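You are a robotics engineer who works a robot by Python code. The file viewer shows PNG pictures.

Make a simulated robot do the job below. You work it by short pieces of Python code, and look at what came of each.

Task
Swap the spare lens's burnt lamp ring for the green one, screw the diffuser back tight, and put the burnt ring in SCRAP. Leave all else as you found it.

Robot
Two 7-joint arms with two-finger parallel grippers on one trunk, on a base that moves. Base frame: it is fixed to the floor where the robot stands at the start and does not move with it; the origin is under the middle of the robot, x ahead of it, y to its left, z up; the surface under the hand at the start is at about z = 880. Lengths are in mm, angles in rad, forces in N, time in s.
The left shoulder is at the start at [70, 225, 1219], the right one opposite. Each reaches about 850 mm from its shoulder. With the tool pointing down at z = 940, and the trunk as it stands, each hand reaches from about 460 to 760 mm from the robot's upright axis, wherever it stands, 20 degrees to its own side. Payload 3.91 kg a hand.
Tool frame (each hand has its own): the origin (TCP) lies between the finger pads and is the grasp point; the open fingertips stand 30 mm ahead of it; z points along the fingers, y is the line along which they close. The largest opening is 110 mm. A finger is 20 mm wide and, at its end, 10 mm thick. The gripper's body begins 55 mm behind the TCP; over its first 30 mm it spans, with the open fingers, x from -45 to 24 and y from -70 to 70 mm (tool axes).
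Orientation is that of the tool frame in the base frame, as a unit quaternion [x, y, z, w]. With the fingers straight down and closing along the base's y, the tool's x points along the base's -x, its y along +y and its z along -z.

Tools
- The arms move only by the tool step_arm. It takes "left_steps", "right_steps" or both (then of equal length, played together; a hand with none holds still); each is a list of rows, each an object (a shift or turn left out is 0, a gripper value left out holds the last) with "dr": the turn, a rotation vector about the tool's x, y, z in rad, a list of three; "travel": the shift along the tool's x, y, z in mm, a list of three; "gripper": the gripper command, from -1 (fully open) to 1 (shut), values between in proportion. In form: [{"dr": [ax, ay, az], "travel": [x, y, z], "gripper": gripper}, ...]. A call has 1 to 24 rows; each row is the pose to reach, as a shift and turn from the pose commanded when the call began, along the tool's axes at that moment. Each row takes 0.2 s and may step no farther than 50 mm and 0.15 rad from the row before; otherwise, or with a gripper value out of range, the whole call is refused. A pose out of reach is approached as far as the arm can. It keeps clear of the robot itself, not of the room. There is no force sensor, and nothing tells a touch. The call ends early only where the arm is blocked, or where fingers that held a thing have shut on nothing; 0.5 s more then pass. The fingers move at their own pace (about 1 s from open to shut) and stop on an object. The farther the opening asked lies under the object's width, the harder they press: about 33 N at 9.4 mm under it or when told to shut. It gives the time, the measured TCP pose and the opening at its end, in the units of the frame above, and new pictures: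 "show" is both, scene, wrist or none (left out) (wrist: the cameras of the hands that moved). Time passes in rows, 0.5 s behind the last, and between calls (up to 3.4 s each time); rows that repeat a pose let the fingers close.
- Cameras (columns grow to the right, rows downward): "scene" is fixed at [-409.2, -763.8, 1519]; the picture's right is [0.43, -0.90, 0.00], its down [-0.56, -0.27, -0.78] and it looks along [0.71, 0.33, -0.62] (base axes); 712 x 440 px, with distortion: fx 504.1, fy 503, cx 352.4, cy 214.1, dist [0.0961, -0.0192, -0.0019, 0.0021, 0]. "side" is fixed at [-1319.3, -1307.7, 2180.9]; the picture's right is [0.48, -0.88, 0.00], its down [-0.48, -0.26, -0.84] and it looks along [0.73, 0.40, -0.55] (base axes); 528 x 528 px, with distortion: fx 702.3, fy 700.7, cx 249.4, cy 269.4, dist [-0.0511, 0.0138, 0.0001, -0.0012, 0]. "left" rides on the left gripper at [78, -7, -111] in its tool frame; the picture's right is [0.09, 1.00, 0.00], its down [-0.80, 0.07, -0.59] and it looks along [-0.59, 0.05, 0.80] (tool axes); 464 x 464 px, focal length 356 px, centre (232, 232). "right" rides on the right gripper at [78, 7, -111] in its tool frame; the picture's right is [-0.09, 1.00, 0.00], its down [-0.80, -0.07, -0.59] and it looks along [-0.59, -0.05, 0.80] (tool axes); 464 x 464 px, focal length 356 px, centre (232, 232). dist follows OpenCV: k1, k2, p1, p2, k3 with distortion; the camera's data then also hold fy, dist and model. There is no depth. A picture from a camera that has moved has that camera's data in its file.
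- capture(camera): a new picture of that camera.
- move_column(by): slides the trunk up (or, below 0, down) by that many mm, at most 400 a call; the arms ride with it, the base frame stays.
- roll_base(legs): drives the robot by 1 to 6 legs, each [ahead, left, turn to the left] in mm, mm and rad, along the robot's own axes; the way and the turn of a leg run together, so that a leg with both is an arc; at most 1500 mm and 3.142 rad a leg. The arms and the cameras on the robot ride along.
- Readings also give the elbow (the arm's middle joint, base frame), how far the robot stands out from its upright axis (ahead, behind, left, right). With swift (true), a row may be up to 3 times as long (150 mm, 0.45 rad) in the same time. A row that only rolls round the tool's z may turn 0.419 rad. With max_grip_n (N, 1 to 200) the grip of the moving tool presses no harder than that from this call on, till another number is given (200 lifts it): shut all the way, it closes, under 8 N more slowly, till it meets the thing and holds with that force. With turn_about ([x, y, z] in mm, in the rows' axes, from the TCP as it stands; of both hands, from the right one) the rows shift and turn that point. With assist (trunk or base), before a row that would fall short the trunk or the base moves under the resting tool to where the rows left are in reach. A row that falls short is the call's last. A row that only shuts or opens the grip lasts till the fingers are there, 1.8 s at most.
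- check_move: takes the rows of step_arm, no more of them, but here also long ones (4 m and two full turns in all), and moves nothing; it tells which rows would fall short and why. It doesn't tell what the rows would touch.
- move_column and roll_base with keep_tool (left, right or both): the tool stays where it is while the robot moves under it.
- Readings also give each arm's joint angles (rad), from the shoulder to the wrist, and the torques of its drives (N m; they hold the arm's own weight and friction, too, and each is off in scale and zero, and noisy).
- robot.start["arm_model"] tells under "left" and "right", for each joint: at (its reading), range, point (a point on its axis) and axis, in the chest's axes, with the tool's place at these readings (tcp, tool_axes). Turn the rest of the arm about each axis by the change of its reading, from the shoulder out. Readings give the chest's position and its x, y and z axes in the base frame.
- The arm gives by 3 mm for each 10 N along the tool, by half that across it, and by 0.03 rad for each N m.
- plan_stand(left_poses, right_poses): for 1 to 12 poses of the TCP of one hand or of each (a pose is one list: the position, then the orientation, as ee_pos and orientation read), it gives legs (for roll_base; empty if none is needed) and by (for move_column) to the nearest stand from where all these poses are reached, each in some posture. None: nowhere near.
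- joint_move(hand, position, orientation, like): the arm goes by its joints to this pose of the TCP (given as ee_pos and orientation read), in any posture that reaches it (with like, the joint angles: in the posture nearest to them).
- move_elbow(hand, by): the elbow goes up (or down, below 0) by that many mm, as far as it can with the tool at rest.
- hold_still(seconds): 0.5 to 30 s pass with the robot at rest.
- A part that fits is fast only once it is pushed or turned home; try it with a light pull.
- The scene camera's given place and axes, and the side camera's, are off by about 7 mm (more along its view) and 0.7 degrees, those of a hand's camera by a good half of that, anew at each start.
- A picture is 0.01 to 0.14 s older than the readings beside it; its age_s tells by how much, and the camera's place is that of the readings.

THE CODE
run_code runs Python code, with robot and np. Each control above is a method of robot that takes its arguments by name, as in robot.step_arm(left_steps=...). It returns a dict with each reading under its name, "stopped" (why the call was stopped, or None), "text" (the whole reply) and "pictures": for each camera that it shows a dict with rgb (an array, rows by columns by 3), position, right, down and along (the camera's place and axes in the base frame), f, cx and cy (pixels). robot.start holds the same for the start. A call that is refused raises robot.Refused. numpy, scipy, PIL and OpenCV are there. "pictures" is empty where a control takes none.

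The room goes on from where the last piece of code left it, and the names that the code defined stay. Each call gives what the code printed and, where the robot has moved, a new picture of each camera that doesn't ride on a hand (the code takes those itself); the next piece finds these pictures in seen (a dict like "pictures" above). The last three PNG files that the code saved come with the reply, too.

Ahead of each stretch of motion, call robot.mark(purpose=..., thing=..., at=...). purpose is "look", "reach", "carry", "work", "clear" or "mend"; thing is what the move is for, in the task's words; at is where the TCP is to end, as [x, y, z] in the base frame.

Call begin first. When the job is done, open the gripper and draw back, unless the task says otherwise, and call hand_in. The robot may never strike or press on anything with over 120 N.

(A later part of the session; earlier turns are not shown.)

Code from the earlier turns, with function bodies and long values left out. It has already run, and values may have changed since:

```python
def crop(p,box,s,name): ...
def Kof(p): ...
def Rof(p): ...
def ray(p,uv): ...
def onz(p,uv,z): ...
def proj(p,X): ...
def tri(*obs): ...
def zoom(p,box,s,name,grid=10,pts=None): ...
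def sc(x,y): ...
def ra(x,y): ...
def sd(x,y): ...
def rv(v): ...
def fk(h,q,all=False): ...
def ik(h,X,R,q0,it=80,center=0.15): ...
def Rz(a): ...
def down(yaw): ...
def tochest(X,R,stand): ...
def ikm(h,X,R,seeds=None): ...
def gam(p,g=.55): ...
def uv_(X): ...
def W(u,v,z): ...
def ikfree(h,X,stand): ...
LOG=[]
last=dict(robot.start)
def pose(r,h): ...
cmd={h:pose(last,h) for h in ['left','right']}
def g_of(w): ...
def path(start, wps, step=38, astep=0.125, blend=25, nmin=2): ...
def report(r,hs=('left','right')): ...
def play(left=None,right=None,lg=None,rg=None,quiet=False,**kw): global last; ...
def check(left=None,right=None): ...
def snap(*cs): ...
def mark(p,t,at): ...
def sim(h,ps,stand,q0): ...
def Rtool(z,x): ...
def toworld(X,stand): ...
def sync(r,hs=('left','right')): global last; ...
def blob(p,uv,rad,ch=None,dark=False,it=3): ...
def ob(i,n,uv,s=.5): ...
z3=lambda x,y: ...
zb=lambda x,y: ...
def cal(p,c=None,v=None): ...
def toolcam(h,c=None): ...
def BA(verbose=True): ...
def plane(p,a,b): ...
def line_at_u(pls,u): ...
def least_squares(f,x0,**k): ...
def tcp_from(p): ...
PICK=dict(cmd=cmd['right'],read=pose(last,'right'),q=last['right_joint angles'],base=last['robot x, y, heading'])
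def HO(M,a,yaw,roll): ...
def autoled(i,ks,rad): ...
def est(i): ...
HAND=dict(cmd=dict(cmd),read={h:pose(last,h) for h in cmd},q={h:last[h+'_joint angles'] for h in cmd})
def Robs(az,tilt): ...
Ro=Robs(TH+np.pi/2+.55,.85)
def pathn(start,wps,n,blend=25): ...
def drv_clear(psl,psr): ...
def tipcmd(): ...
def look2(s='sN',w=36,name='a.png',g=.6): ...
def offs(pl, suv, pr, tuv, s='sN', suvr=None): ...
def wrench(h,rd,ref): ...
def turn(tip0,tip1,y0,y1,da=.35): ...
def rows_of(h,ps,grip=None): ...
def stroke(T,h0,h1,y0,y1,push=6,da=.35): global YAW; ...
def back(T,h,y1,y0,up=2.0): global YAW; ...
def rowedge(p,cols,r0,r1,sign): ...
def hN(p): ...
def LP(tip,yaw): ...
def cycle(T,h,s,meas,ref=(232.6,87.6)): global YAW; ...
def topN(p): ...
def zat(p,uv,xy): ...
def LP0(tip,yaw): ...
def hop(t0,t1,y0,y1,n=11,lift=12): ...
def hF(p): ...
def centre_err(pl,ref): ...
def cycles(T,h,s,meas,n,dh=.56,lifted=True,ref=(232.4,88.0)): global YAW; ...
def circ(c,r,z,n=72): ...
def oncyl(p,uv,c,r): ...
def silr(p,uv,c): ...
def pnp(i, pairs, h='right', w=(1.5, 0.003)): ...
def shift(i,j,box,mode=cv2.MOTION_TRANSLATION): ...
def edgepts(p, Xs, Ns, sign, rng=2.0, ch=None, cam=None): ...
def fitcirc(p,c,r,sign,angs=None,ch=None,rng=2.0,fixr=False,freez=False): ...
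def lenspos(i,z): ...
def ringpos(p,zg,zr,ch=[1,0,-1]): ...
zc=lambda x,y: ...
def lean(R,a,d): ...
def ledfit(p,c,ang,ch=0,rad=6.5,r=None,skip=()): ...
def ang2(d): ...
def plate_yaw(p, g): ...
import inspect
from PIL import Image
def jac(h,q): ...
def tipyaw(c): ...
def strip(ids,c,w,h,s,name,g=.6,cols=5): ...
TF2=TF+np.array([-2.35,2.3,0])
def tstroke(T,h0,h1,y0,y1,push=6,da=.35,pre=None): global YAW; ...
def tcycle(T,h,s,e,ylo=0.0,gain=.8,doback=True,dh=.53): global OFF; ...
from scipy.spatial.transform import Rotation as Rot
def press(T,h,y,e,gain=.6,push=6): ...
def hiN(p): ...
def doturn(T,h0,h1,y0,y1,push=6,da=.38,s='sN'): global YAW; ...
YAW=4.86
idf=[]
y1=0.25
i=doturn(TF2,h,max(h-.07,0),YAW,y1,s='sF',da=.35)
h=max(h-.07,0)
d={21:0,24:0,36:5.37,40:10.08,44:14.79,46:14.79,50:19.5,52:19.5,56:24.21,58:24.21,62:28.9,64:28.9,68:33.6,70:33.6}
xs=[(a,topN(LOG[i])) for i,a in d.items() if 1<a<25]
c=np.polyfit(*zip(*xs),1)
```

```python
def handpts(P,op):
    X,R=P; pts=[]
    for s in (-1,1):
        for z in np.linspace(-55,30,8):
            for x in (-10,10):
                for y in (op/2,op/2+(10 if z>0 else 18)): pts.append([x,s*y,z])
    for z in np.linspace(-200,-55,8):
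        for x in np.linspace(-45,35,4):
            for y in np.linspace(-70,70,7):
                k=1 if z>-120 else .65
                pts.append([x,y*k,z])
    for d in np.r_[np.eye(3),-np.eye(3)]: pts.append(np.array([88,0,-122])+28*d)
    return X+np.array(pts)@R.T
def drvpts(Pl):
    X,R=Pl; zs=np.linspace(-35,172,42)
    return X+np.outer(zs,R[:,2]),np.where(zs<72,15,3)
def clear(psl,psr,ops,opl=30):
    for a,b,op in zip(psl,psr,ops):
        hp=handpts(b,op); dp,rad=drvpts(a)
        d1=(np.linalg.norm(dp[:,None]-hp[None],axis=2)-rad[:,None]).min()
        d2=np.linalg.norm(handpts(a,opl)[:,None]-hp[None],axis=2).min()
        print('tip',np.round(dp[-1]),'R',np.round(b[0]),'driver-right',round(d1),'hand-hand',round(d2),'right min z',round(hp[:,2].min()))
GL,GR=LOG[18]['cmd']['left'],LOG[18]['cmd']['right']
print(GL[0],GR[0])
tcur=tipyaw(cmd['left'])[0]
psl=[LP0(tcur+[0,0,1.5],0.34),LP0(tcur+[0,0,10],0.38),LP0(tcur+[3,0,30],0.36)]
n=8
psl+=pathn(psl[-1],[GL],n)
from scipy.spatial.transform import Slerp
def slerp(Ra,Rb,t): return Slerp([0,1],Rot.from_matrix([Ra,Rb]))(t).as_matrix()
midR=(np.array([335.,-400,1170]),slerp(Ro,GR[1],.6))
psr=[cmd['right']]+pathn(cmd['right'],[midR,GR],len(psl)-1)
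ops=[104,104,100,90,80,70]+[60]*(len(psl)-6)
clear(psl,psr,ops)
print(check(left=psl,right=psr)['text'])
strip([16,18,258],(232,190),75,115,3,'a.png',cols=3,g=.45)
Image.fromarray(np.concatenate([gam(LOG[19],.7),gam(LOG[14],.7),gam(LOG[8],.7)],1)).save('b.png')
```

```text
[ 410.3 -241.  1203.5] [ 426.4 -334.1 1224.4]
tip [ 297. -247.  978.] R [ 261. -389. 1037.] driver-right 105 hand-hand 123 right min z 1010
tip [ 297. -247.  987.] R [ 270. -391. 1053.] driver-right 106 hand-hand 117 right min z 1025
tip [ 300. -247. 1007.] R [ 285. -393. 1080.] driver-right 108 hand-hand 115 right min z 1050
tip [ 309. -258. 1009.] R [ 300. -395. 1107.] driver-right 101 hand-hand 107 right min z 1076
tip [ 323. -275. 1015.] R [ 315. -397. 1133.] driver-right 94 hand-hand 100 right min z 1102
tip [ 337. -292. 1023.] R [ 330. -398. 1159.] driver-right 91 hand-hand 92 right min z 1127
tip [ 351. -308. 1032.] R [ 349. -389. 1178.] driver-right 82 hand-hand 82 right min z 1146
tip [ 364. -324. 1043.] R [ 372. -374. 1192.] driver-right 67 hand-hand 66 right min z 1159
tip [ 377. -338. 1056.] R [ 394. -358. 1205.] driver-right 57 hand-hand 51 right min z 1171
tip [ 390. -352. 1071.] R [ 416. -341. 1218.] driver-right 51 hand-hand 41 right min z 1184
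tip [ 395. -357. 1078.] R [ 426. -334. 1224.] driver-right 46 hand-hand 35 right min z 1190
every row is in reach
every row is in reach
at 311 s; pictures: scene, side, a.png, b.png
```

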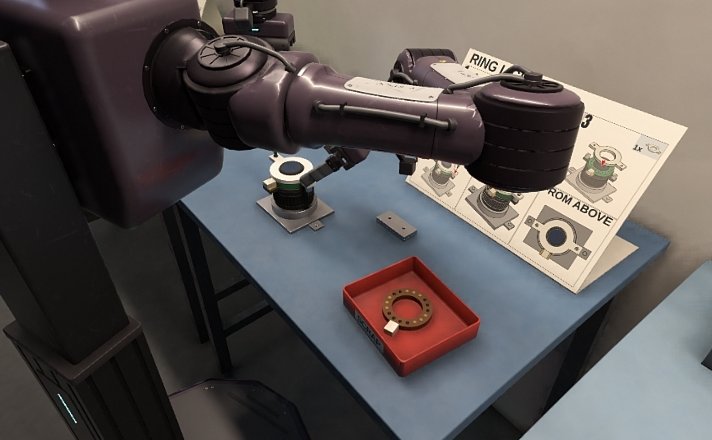

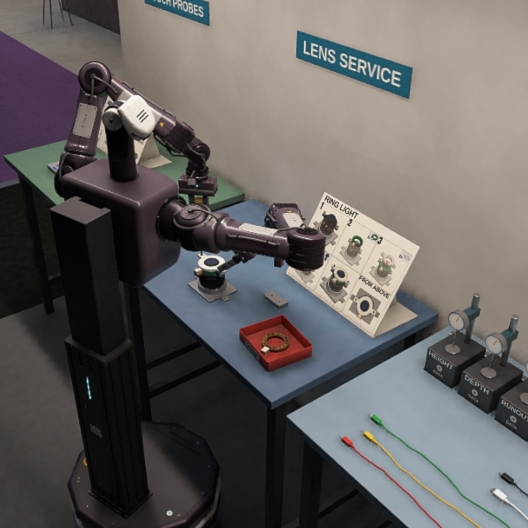

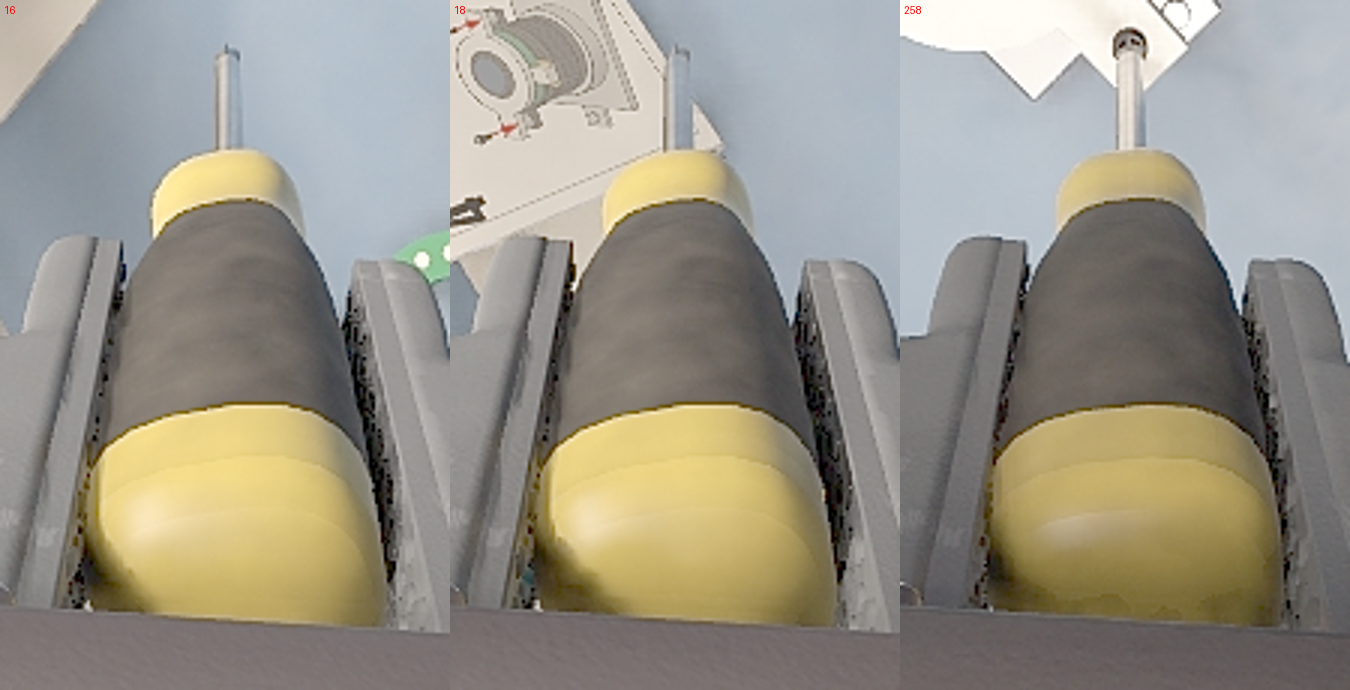

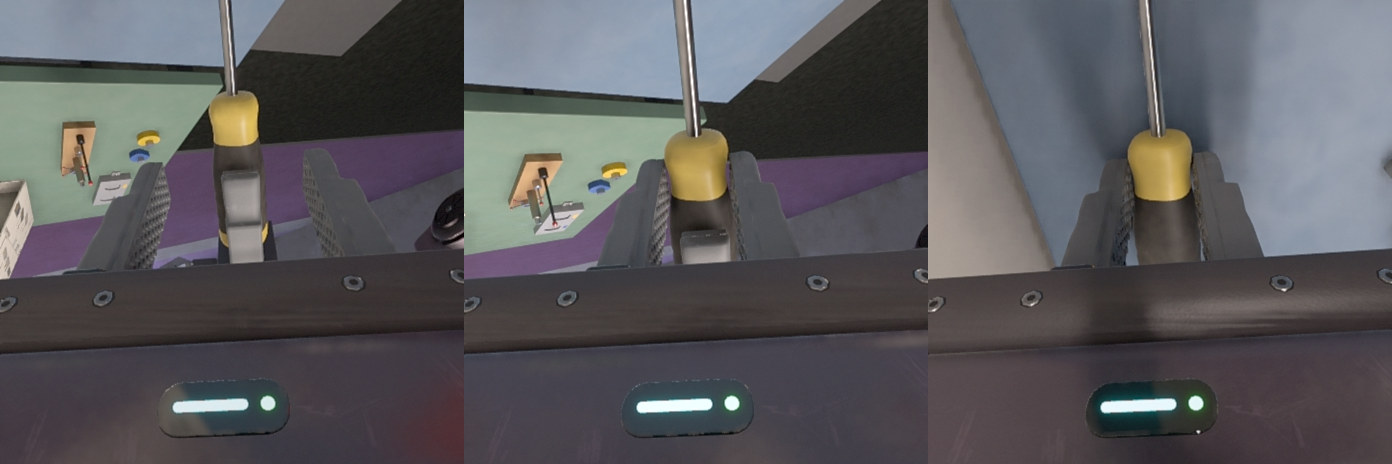

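```python
mark('carry','screwdriver',GL[0])
r=play(left=psl,right=psr,rg=ops)
snap('left','right')
strip([19,len(LOG)-1],(236,150),110,130,3,'a.png',g=.7)
print(shift(19,len(LOG)-1,(212,85,265,160)))
print(LOG[19]['read']['left_ee_pos'],LOG[19]['read']['right_ee_pos'])
```

```text
left [ 412.9 -239.8 1204.1] dev [2.6 1.2 0.6] [ 0.005 -0.002  0.   ] open 29.1 q [ 2.41  0.71 -2.24  1.99 -0.37  0.65 -2.74]
right [ 426.5 -333.5 1224.2] dev [ 0.1  0.6 -0.2] [-0.003  0.004  0.004] open 72.6 q [ 2.07  0.77 -1.86  1.61 -0.99  1.09  1.1 ]
  t 313.2 stopped None chest [-34.7, -192.5, 1279.9]
ids [('left', 260), ('right', 261)]
[-3.27  1.52]
[410.3, -241.0, 1203.5] [426.4, -334.1, 1224.4]
at 313 s; pictures: scene, side, a.png
```

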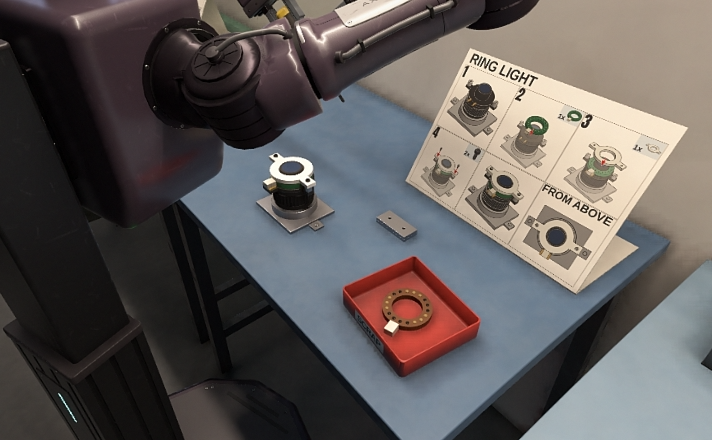

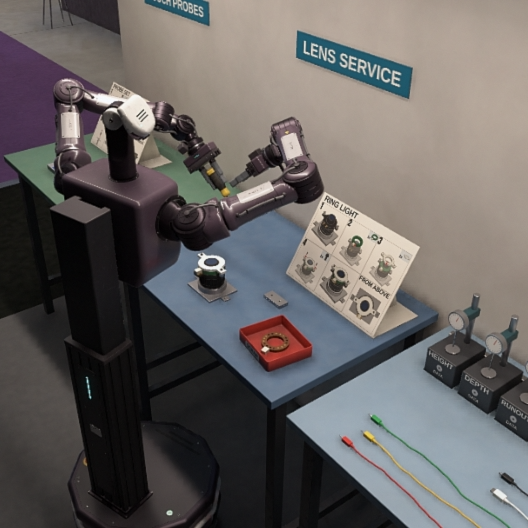

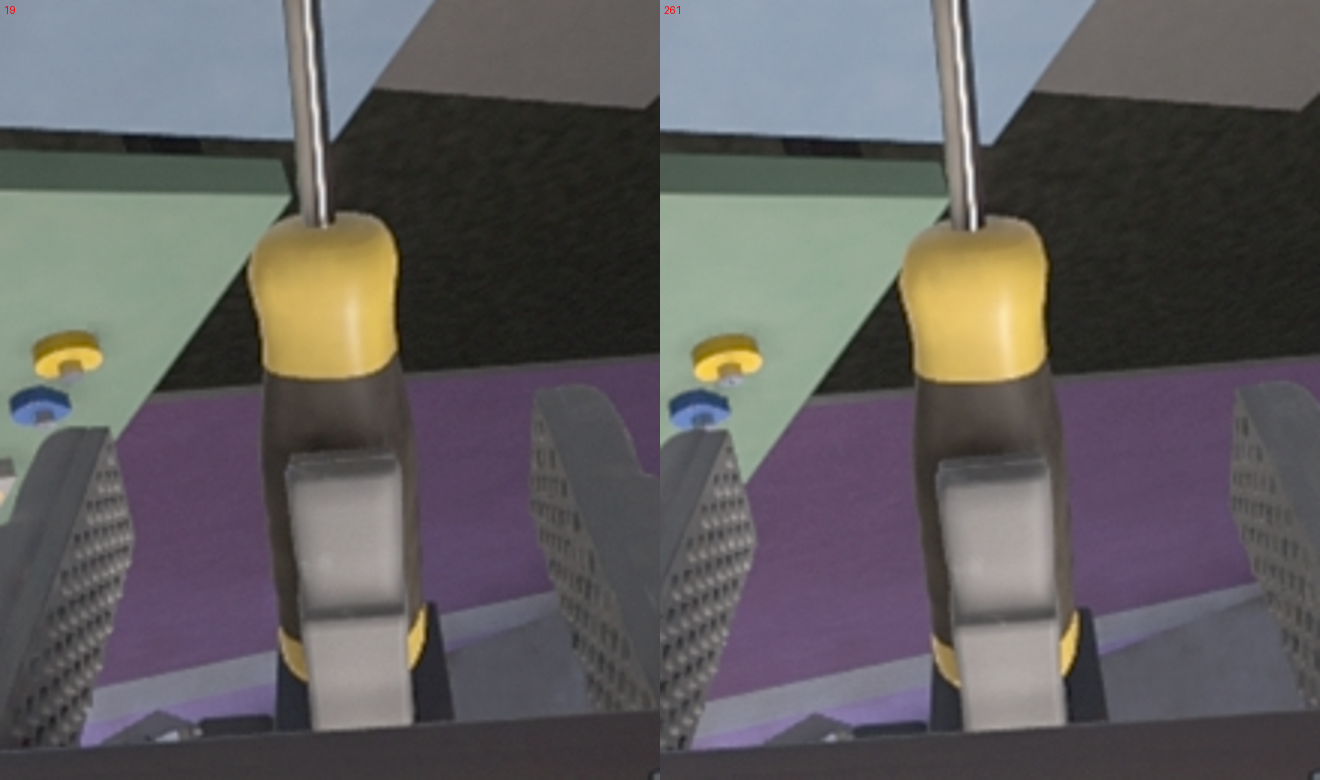

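```python
Xr,Rr_=cmd['right']
XG=Xr+Rr_@np.array([-.7,-1.9,60])
mark('reach','screwdriver',XG)
r=play(right=[(Xr+Rr_@np.array([-.5,-1.5,24]),Rr_),(Xr+Rr_@np.array([-.7,-1.9,46]),Rr_),(XG,Rr_)],rg=46,max_grip_n=200)
snap('right')
strip([14,len(LOG)-1],(236,150),110,130,3,'a.png',g=.7)
print(shift(14,len(LOG)-1,(210,100,255,230)))
```

```text
right [ 415.1 -291.  1185.3] dev [-1.  -1.3 -0. ] [-0.003  0.004  0.004] open 46.4 q [ 1.93  0.75 -1.77  1.71 -0.9   0.94  1.21]
  t 314.8 stopped None chest [-34.5, -192.5, 1279.9]
ids [('right', 262)]
[-2.86  3.53]
at 315 s; pictures: scene, side, a.png
```

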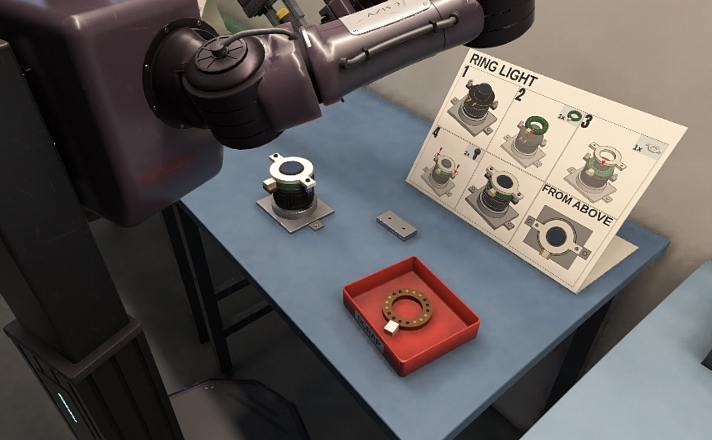

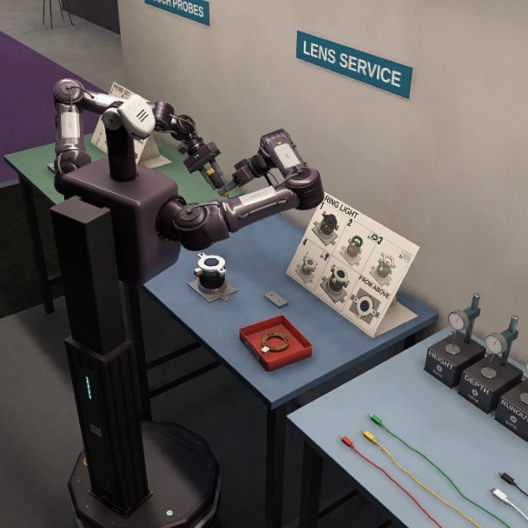

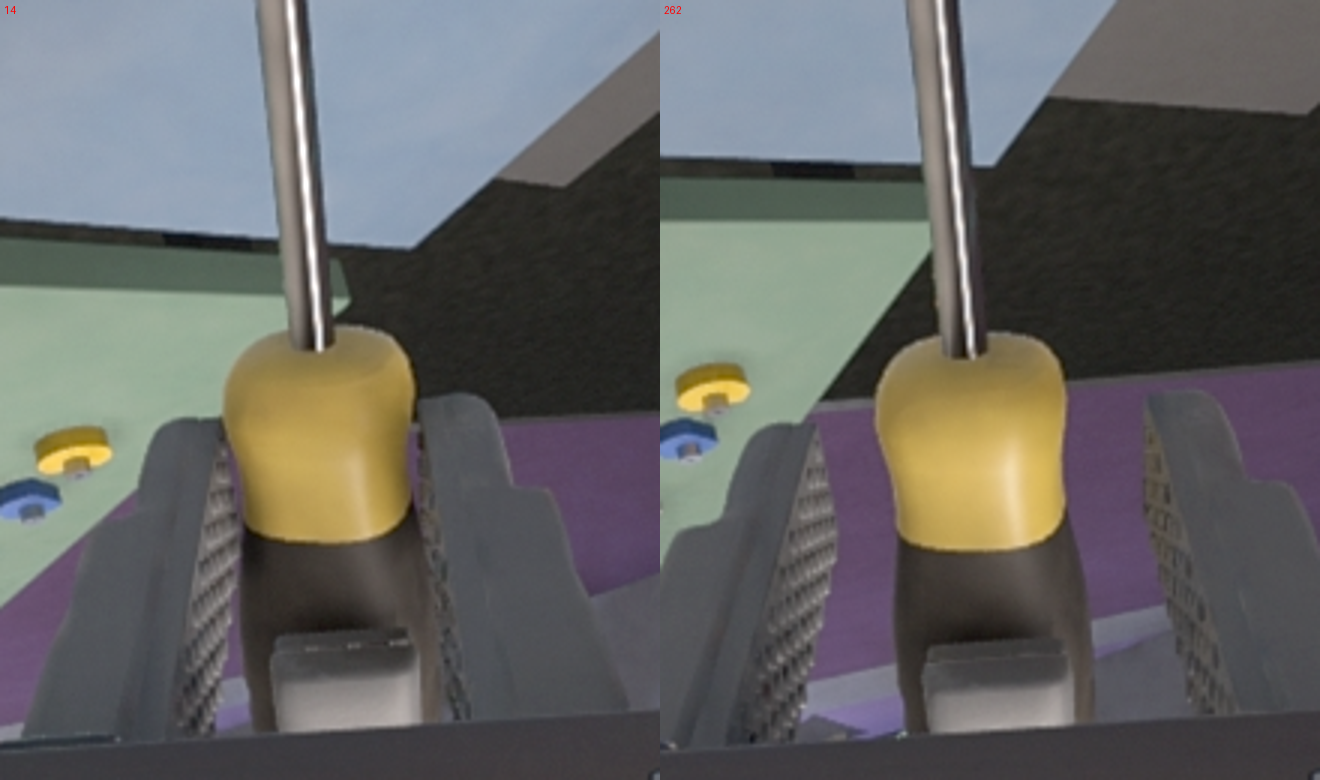

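```python
XG=XG+Rr_@np.array([-1.0,-1.2,0])
r=play(right=[(XG,Rr_),(XG,Rr_)],rg=[30,0],max_grip_n=200)
snap('right')
print(r['right_opening'])
assert 25<r['right_opening']<29
Xl,Rl_=cmd['left']
mark('clear','screwdriver',Xl-Rl_[:,2]*85)
r=play(left=[(Xl,Rl_)]+[(Xl-Rl_[:,2]*d,Rl_) for d in (15,40,65,85)],lg=56)
snap('right','left')
strip([8,len(LOG)-3,len(LOG)-2],(236,150),75,130,3,'a.png',g=.7)
print(shift(8,len(LOG)-2,(210,60,255,215)))
```

```text
right [ 416.2 -289.2 1187. ] dev [-1.1 -0.3  1.2] [0.002 0.001 0.002] open 27.3 q [ 1.93  0.75 -1.77  1.7  -0.9   0.94  1.2 ]
  t 315.6 stopped None chest [-34.5, -192.5, 1279.9]
ids [('right', 263)]
27.3
left [ 421.2 -183.9 1267. ] dev [ 3.6 -0.4  1.3] [ 0.003 -0.001  0.002] open 56.2 q [ 2.6   0.83 -2.29  1.96 -0.47  0.86 -2.78]
  t 318.3 stopped None chest [-34.8, -192.2, 1279.8]
ids [('right', 264), ('left', 265)]
[1.75 0.9 ]
at 318 s; pictures: scene, side, a.png
```

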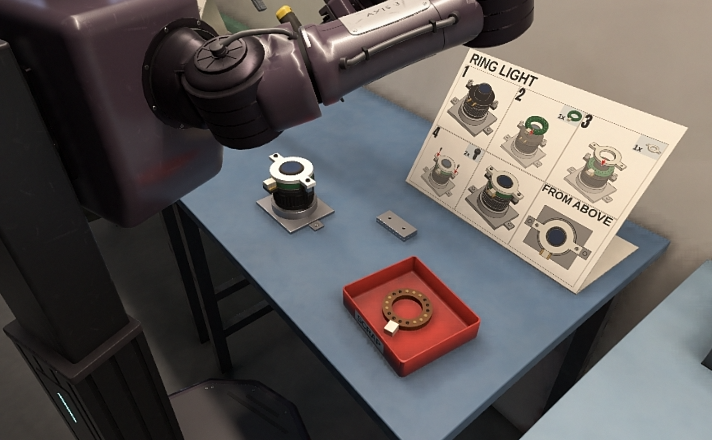

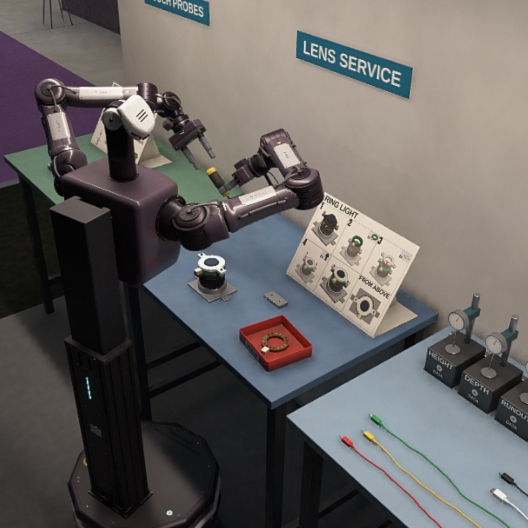

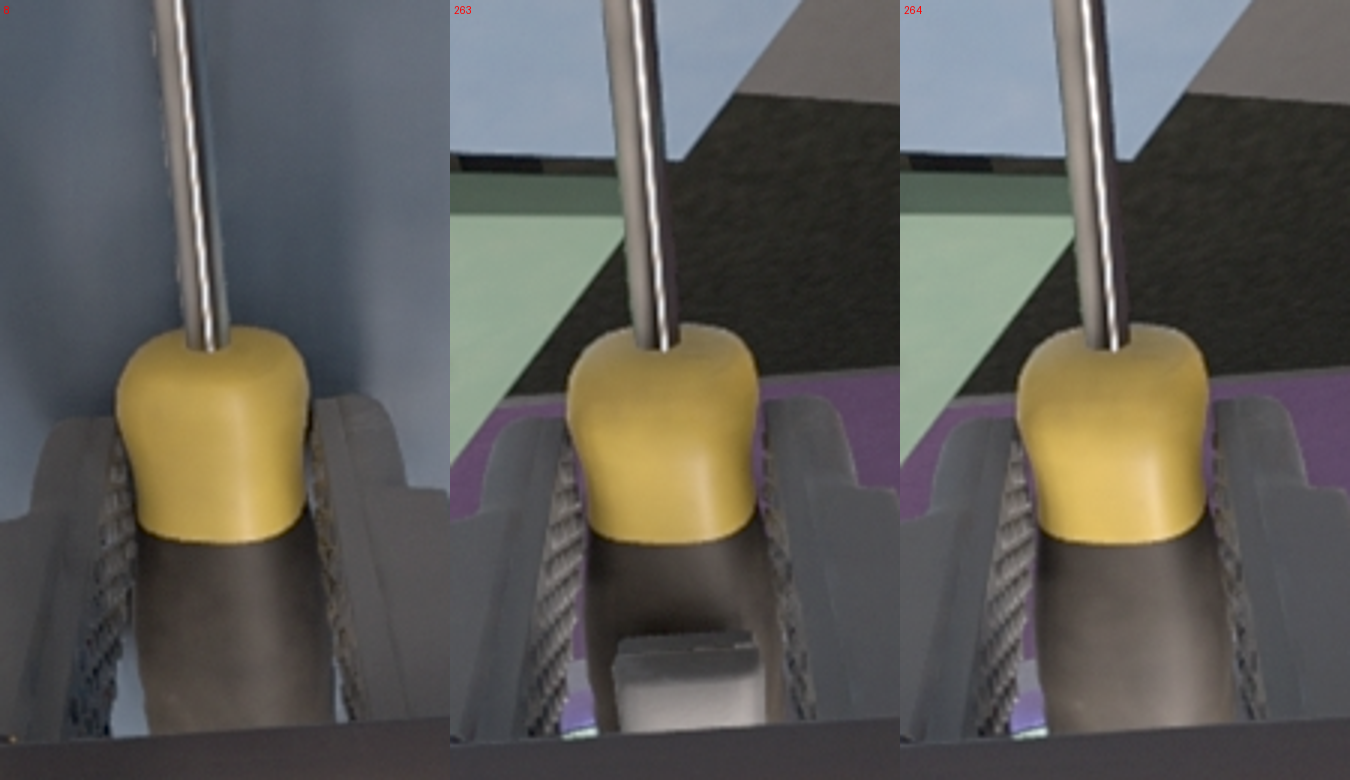

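```python
Xp,Rp=PICK['cmd']
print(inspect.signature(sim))
Xa,Ra=HAND['cmd']['right']; Xa=Xa+[0,0,62]
ps=path((Xa,Ra),[(np.array([630.,-370,1075]),slerp(Ra,Rp,.85)),(Xp+[-15,10,70],Rp),(Xp+[0,0,12],Rp)])
sim('right',ps+[(Xp,Rp)],(35.9,-226.3,-.003,1280),last['right_joint angles'])
for q in ps: print(np.round(q[0]),'tip',np.round(q[0]+q[1]@[125,0,23]),'butt',np.round(q[0]+q[1]@[-85,0,23]),'cam',np.round(uv_(q[0]+q[1]@[100,7,-120])),'tip uv',np.round(uv_(q[0]+q[1]@[125,0,23])))
print(LOG[4]['cmd']['right'])
Image.fromarray(np.concatenate([gam(LOG[4],.7),gam(LOG[6],.7),gam(LOG[7],.7)],1)).save('b.png')
```

```text
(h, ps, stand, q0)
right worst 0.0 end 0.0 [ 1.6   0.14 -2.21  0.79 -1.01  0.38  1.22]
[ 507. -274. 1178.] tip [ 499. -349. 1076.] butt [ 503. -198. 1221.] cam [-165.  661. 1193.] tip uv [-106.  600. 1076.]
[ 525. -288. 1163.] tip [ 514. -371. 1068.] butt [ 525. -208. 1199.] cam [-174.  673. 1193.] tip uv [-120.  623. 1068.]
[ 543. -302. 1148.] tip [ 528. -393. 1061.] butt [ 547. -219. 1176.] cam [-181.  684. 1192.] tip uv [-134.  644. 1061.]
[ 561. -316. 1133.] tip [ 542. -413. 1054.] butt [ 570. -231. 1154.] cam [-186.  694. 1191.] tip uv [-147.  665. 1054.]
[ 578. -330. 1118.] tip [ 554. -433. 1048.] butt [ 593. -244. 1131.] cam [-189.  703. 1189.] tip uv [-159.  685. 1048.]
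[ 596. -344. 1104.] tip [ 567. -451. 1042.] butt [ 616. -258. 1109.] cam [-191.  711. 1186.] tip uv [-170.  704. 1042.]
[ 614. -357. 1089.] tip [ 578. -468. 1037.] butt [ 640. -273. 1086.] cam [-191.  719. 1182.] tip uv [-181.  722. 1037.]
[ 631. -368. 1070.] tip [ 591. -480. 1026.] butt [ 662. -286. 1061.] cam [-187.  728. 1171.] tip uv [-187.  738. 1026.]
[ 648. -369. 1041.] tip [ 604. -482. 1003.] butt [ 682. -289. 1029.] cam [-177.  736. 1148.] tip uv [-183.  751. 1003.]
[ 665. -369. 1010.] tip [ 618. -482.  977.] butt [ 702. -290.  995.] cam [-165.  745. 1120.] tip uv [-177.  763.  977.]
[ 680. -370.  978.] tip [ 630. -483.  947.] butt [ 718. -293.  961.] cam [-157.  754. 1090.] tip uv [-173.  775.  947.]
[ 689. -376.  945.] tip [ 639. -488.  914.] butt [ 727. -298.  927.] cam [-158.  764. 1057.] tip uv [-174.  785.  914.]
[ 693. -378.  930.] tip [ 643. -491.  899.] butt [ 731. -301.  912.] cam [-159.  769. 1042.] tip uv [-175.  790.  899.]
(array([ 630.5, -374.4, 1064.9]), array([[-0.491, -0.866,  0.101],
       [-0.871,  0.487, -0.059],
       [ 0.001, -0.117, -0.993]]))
at 318 s; pictures: b.png
```

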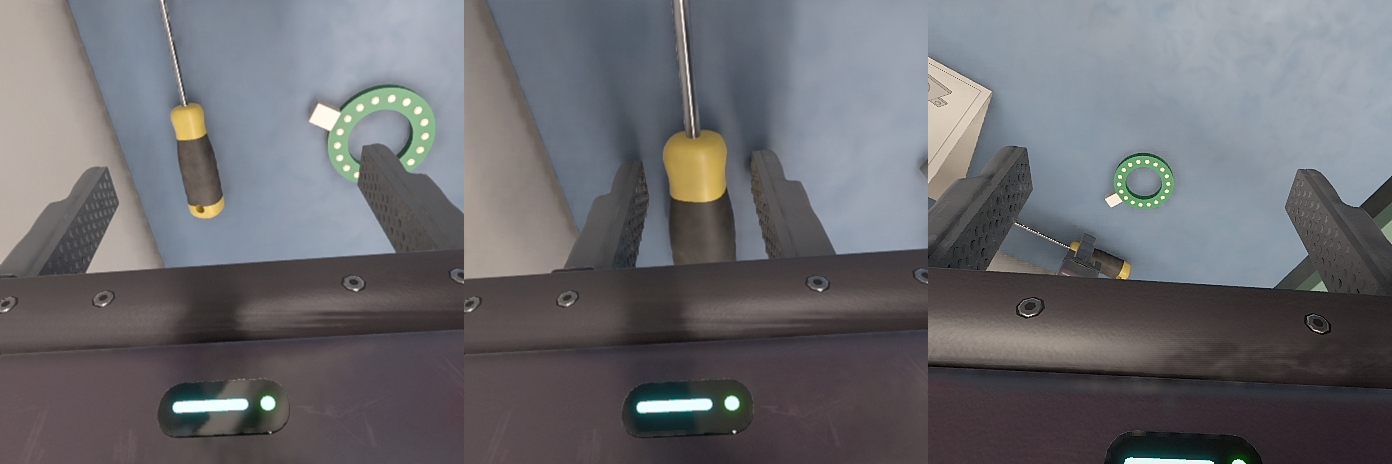

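```python
mark('carry','screwdriver',PICK['read'][0])
r=robot.roll_base(legs=[[77,-32,0.123]])
print(r['stopped'],r['robot x, y, heading'],r['chest position'],r['right_ee_pos'],r['left_ee_pos'])
assert r['stopped'] is None
sync(r); last=r
Xpr=PICK['read'][0].copy()
Ra=cmd['right'][1]
ps=path(cmd['right'],[(np.array([635.,-352,1075]),slerp(Ra,Rp,.85)),(Xpr+[-15,10,70],Rp),(Xpr+[0,0,9],Rp)])
print(len(ps),check(right=ps+[(Xpr,Rp)])['text'])
r=play(right=ps)
snap('right','left')
Image.fromarray(np.concatenate([gam(LOG[8],.7),gam(LOG[-2],.7),gam(LOG[-1],.7)],1)).save('b.png')
```

```text
None [32.2, -225.4, 0.003] [42.4, -229.2, 1278.8] [501.1, -267.1, 1185.9] [492.2, -162.5, 1267.9]
left [ 492.2 -162.5 1267.9] dev [0. 0. 0.] [0. 0. 0.] open 56.2 q [ 2.6   0.83 -2.28  1.96 -0.46  0.86 -2.78]
right [ 501.1 -267.1 1185.9] dev [0. 0. 0.] [0. 0. 0.] open 27.2 q [ 1.93  0.75 -1.77  1.71 -0.9   0.93  1.21]
  t 320.1 stopped None chest [42.4, -229.2, 1278.8]
[32.2, -225.4, 0.003]
every row is in reach
13 every row is in reach
right [ 694.9 -377.   928.3] dev [-0.2 -0.5 -0.7] [0.001 0.    0.001] open 27.2 q [ 1.65  0.16 -2.23  0.85 -1.    0.39  1.26]
  t 323.2 stopped None chest [41.3, -229.1, 1279.5]
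ids [('right', 266), ('left', 267)]
at 323 s; pictures: scene, side, b.png
```

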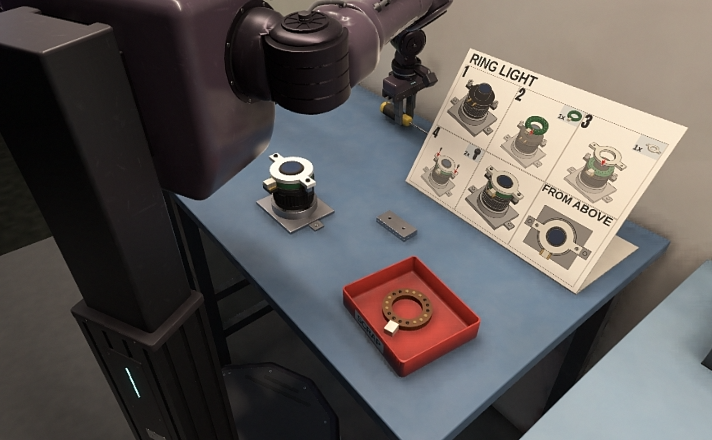

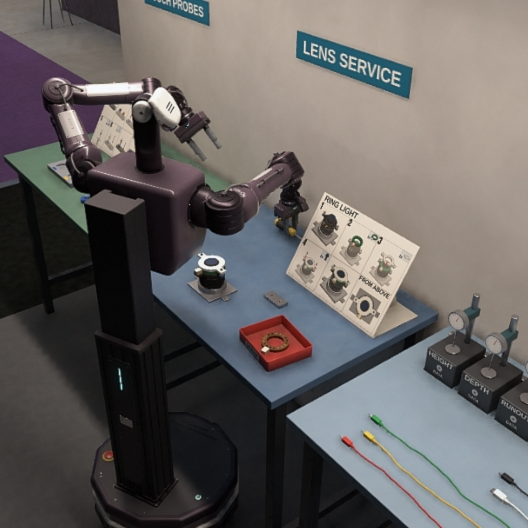

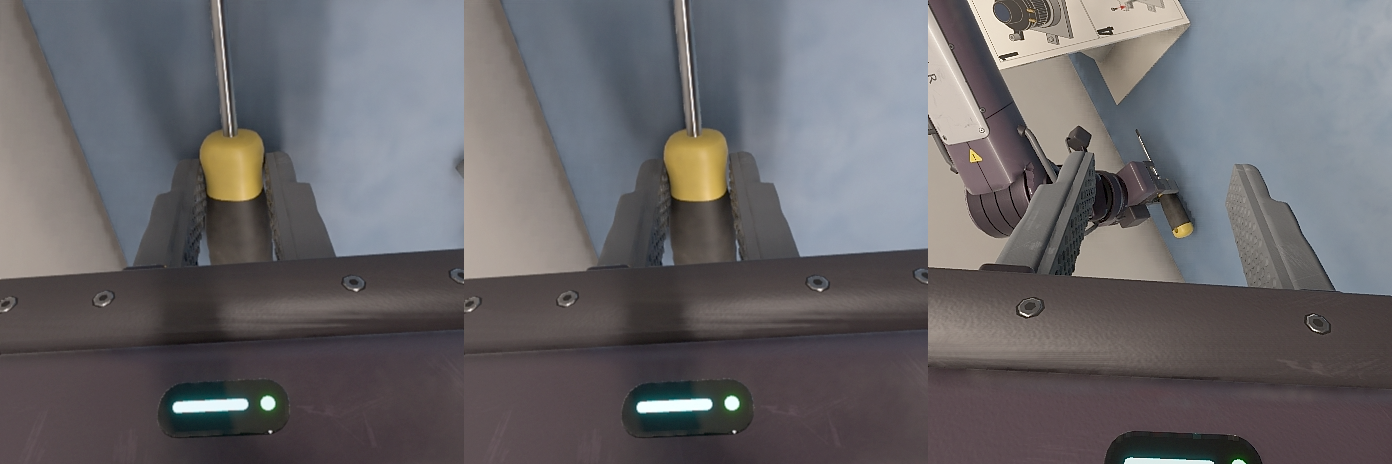

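```python
ref1=LOG[266]['read']
r=play(right=[(Xpr+[0,0,3.5],Rp),(Xpr+[0,0,-.7],Rp)])
snap('right')
print(np.round(wrench('right',r,ref1),1), LOG[8]['read']['right_joint torques'], r['right_joint torques'])
Image.fromarray(np.concatenate([gam(LOG[8],.7)[:280],gam(LOG[-1],.7)[:280]],1)).resize((1392,420),Image.BICUBIC).save('b.png')
```

```text
right [ 693.9 -376.8  919.4] dev [-1.2 -0.3  0.1] [0.001 0.    0.001] open 27.2 q [ 1.61  0.16 -2.17  0.81 -1.03  0.35  1.21]
  t 324.0 stopped None chest [40.8, -229.2, 1280.3]
ids [('right', 268)]
[[ 1.3 -0.2 -0.9]
 [ 0.2  0.  -0. ]] [19.74, 0.26, 4.27, -5.11, 0.11, 0.05, 0.05] [20.21, -0.77, 3.99, -5.12, 0.37, 0.11, 0.01]
at 324 s; pictures: scene, side, b.png
```

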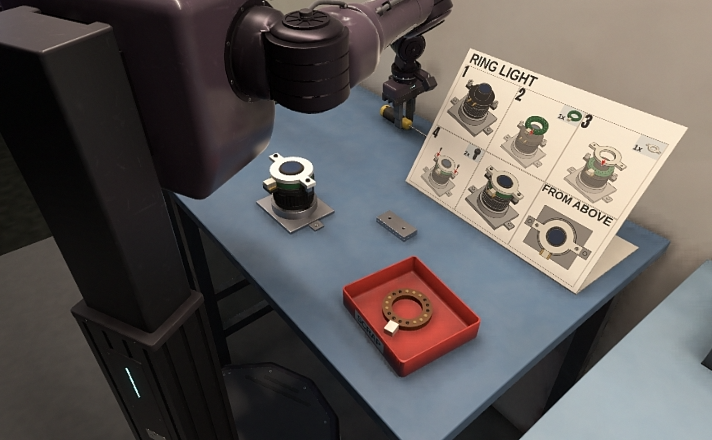

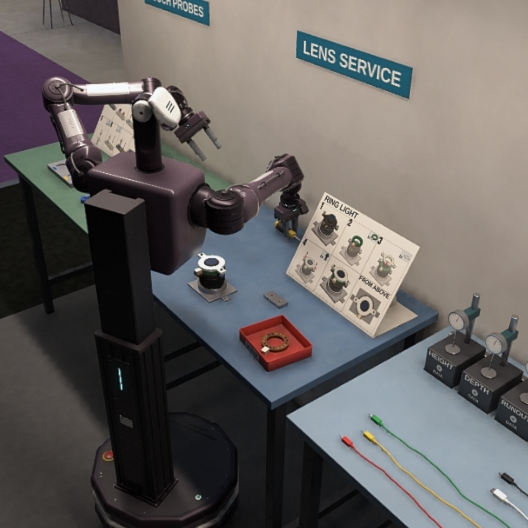

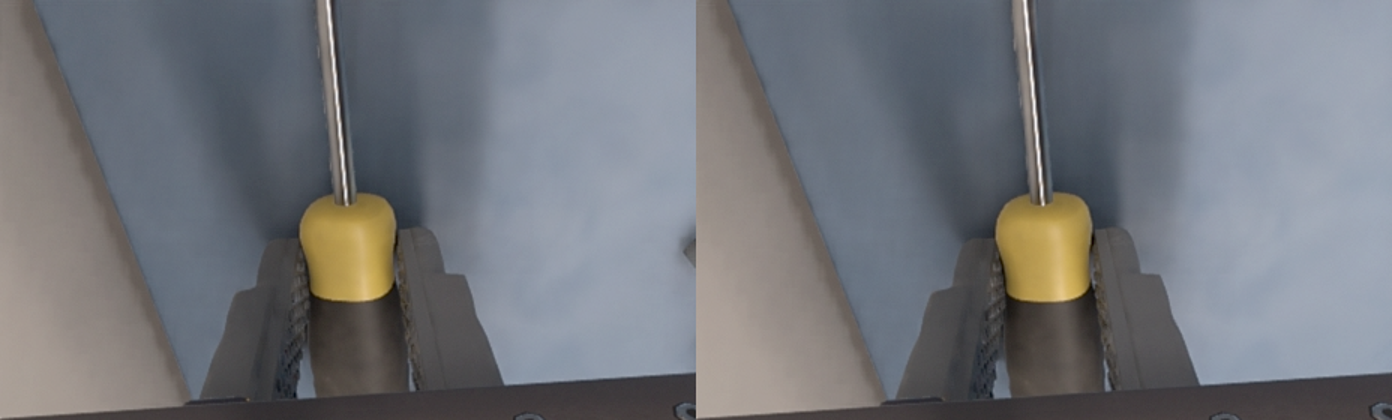

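```python
Xd=Xpr+[0,0,-1.8]
r=play(right=[(Xd,Rp),(Xd,Rp)],rg=[0,46])
snap('right')
Image.fromarray(np.concatenate([gam(LOG[6],.7)[:280],gam(LOG[-1],.7)[:280]],1)).resize((1392,420),Image.BICUBIC).save('b.png')
```

```text
right [ 694.  -375.6  919. ] dev [-1.1  0.9  0.8] [-0.003 -0.002  0.   ] open 46.4 q [ 1.6   0.15 -2.17  0.81 -1.03  0.35  1.21]
  t 325.0 stopped None chest [40.7, -229.0, 1280.3]
ids [('right', 269)]
at 325 s; pictures: scene, side, b.png
```

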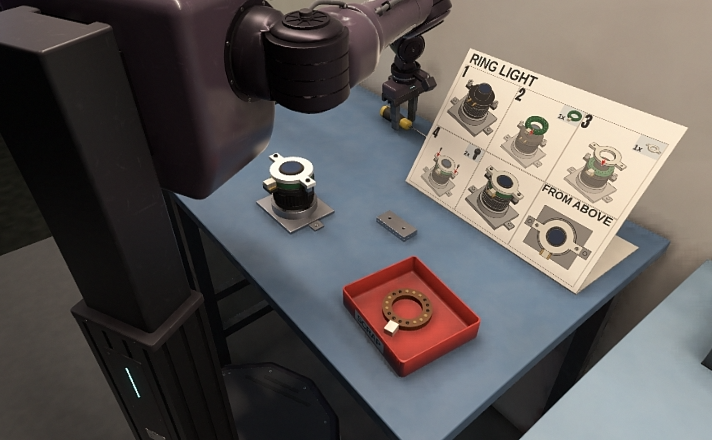

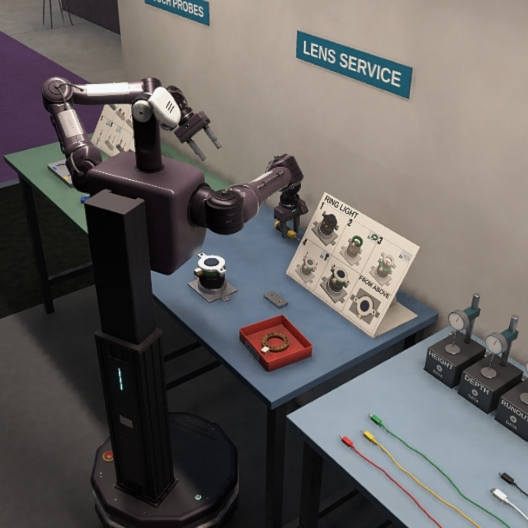

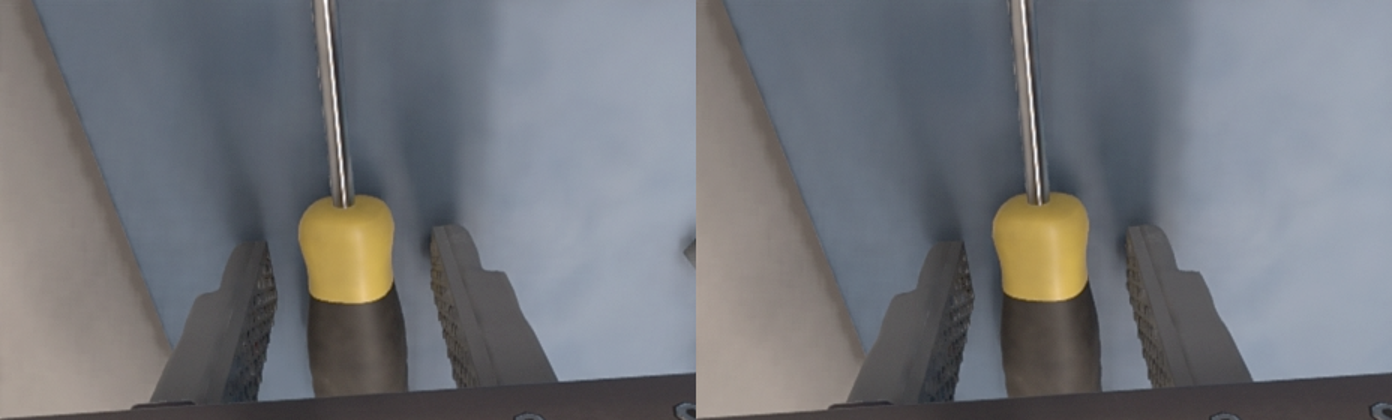

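```python
XE=np.array([600.,-345,1110])
mark('clear','screwdriver',XE)
ps=[(Xd-Rp[:,2]*14,Rp)]
ps+=path(ps[-1],[(Xpr+[-15,6,70],Rp),(XE,Rp)])
r=play(right=ps,rg=[46]*4+[110]*(len(ps)-4),left=[cmd['left']]*len(ps),lg=110)
snap('right','left','scene','side')
Image.fromarray(np.concatenate([gam(LOG[-4],.7),gam(LOG[-3],.7)],1)).save('a.png')
s0=LOG[0]['rgb']; s1=LOG[-2]['rgb']
Image.fromarray(np.concatenate([s0[30:400,230:700],s1[30:400,230:700]],1)).resize((1504,592),Image.BICUBIC).save('b.png')
strip([0,len(LOG)-2],(295,190),45,45,8,'c.png',g=.8)
for nm,bx in [('tray',(340,330,440,380)),('holder',(372,205,422,245)),('card',(420,60,680,280)),('lens base',(255,205,340,236))]:
    print(nm,shift(0,len(LOG)-2,bx))
```

```text
left [ 491.3 -162.5 1267.6] dev [-0.9  0.  -0.3] [-0.001  0.003  0.001] open 110.2 q [ 2.59  0.83 -2.28  1.96 -0.46  0.87 -2.78]
right [ 600.5 -347.7 1111.1] dev [ 0.5 -2.7  1.1] [ 0.003 -0.003 -0.002] open 109.7 q [ 2.09  0.39 -2.05  1.49 -1.26  0.4   1.51]
  t 327.6 stopped None chest [40.9, -228.3, 1280.5]
ids [('right', 270), ('left', 271), ('scene', 272), ('side', 273)]
tray [ 0.17 -0.53]
holder [ 0.06 -0.04]
card [0.   0.02]
lens base [-0.06 -0.09]
at 328 s; pictures: scene, side, a.png, b.png, c.png
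```

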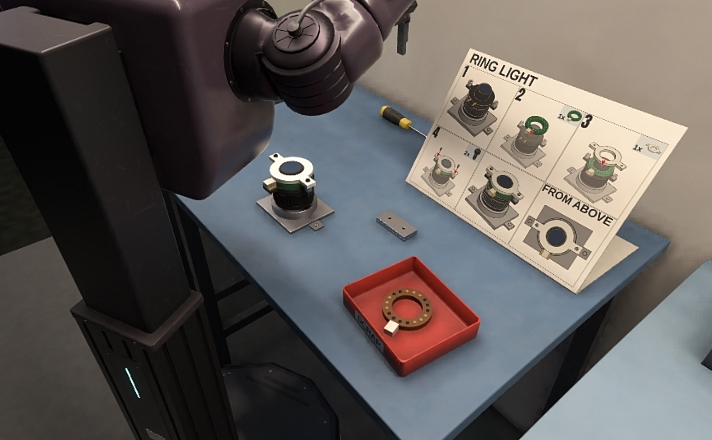

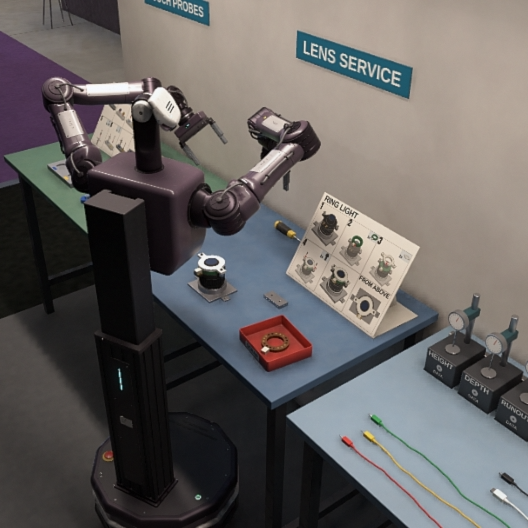

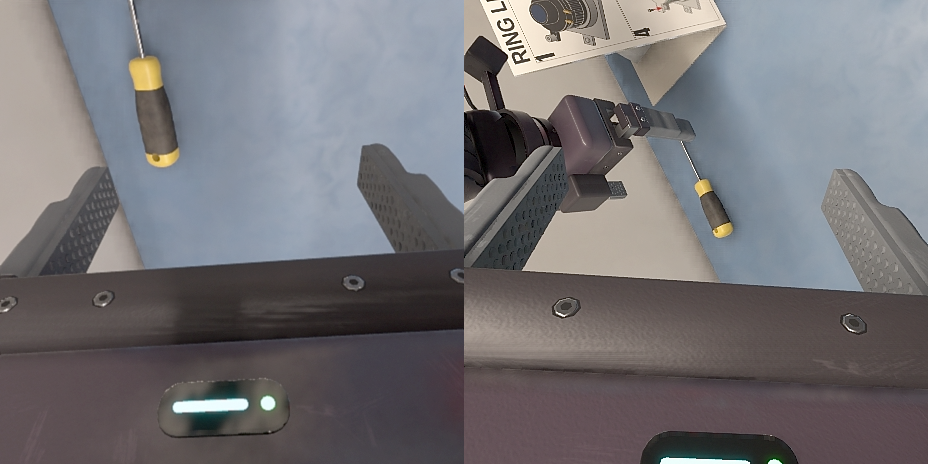

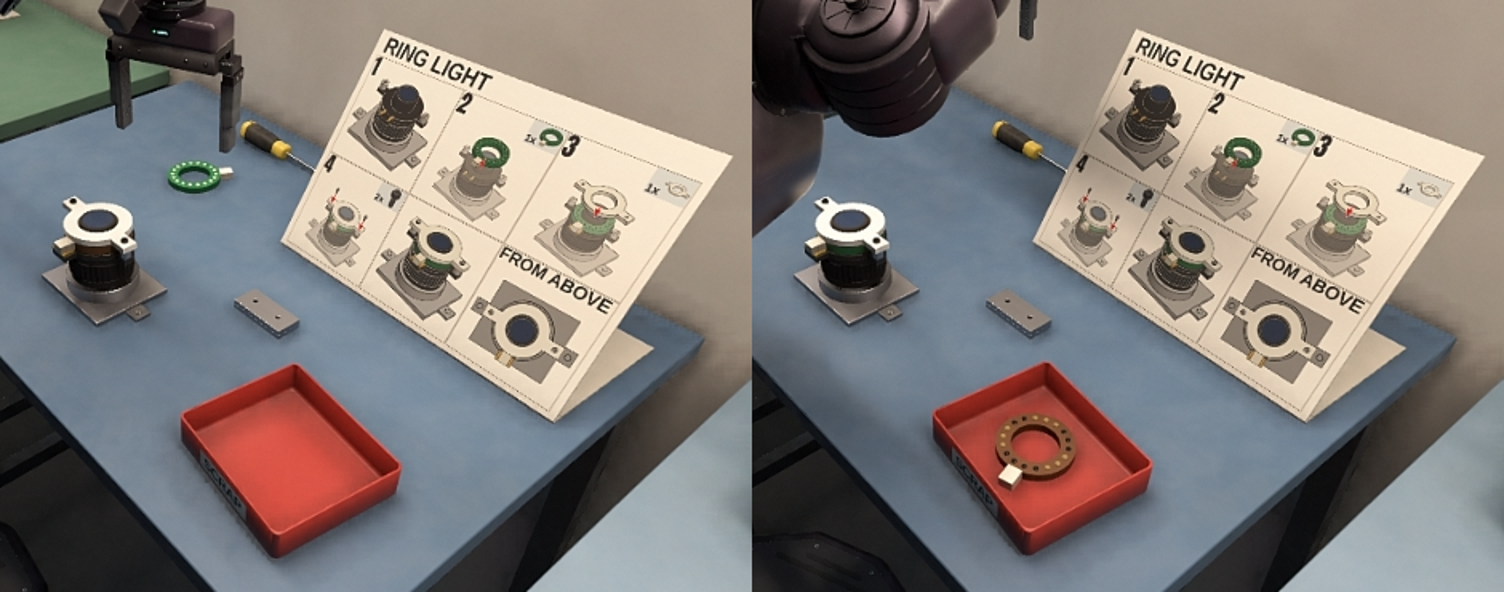

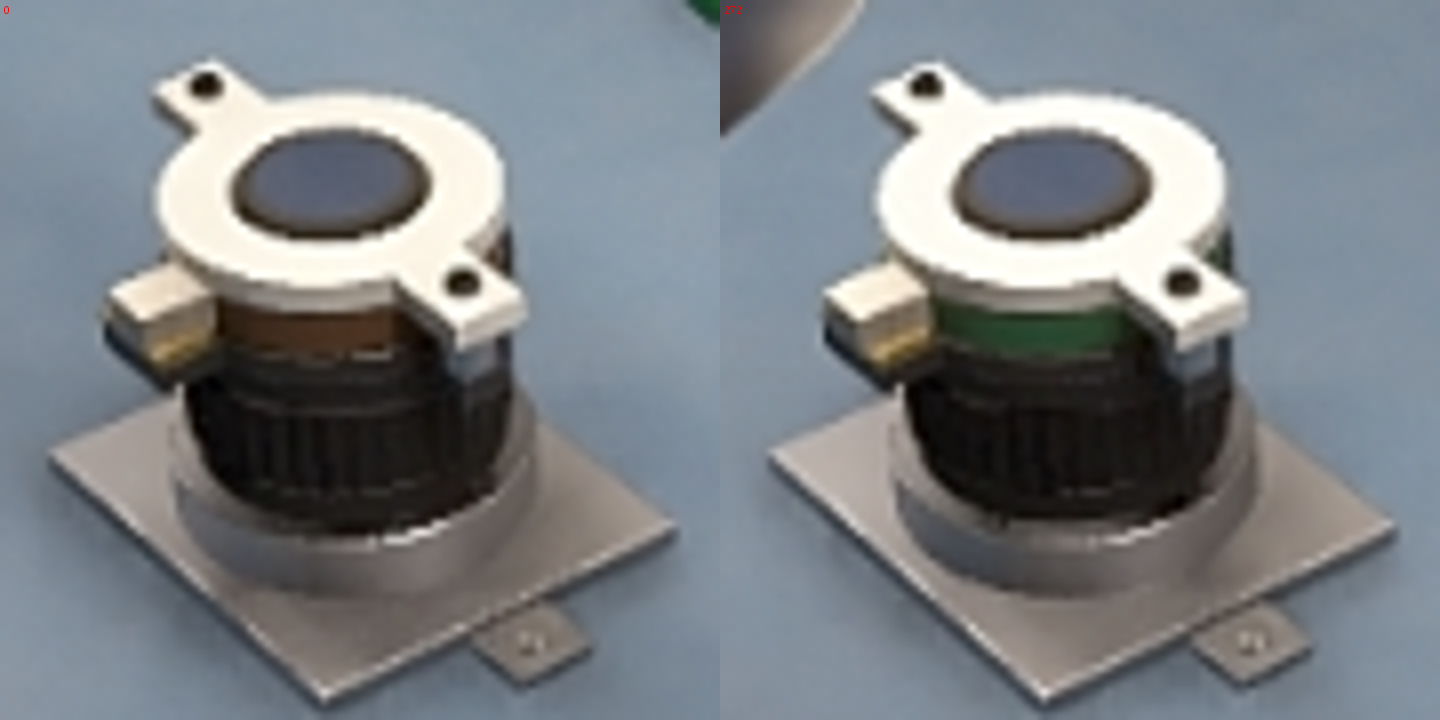

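Request:
hand_in()

```text
Handed in.
```

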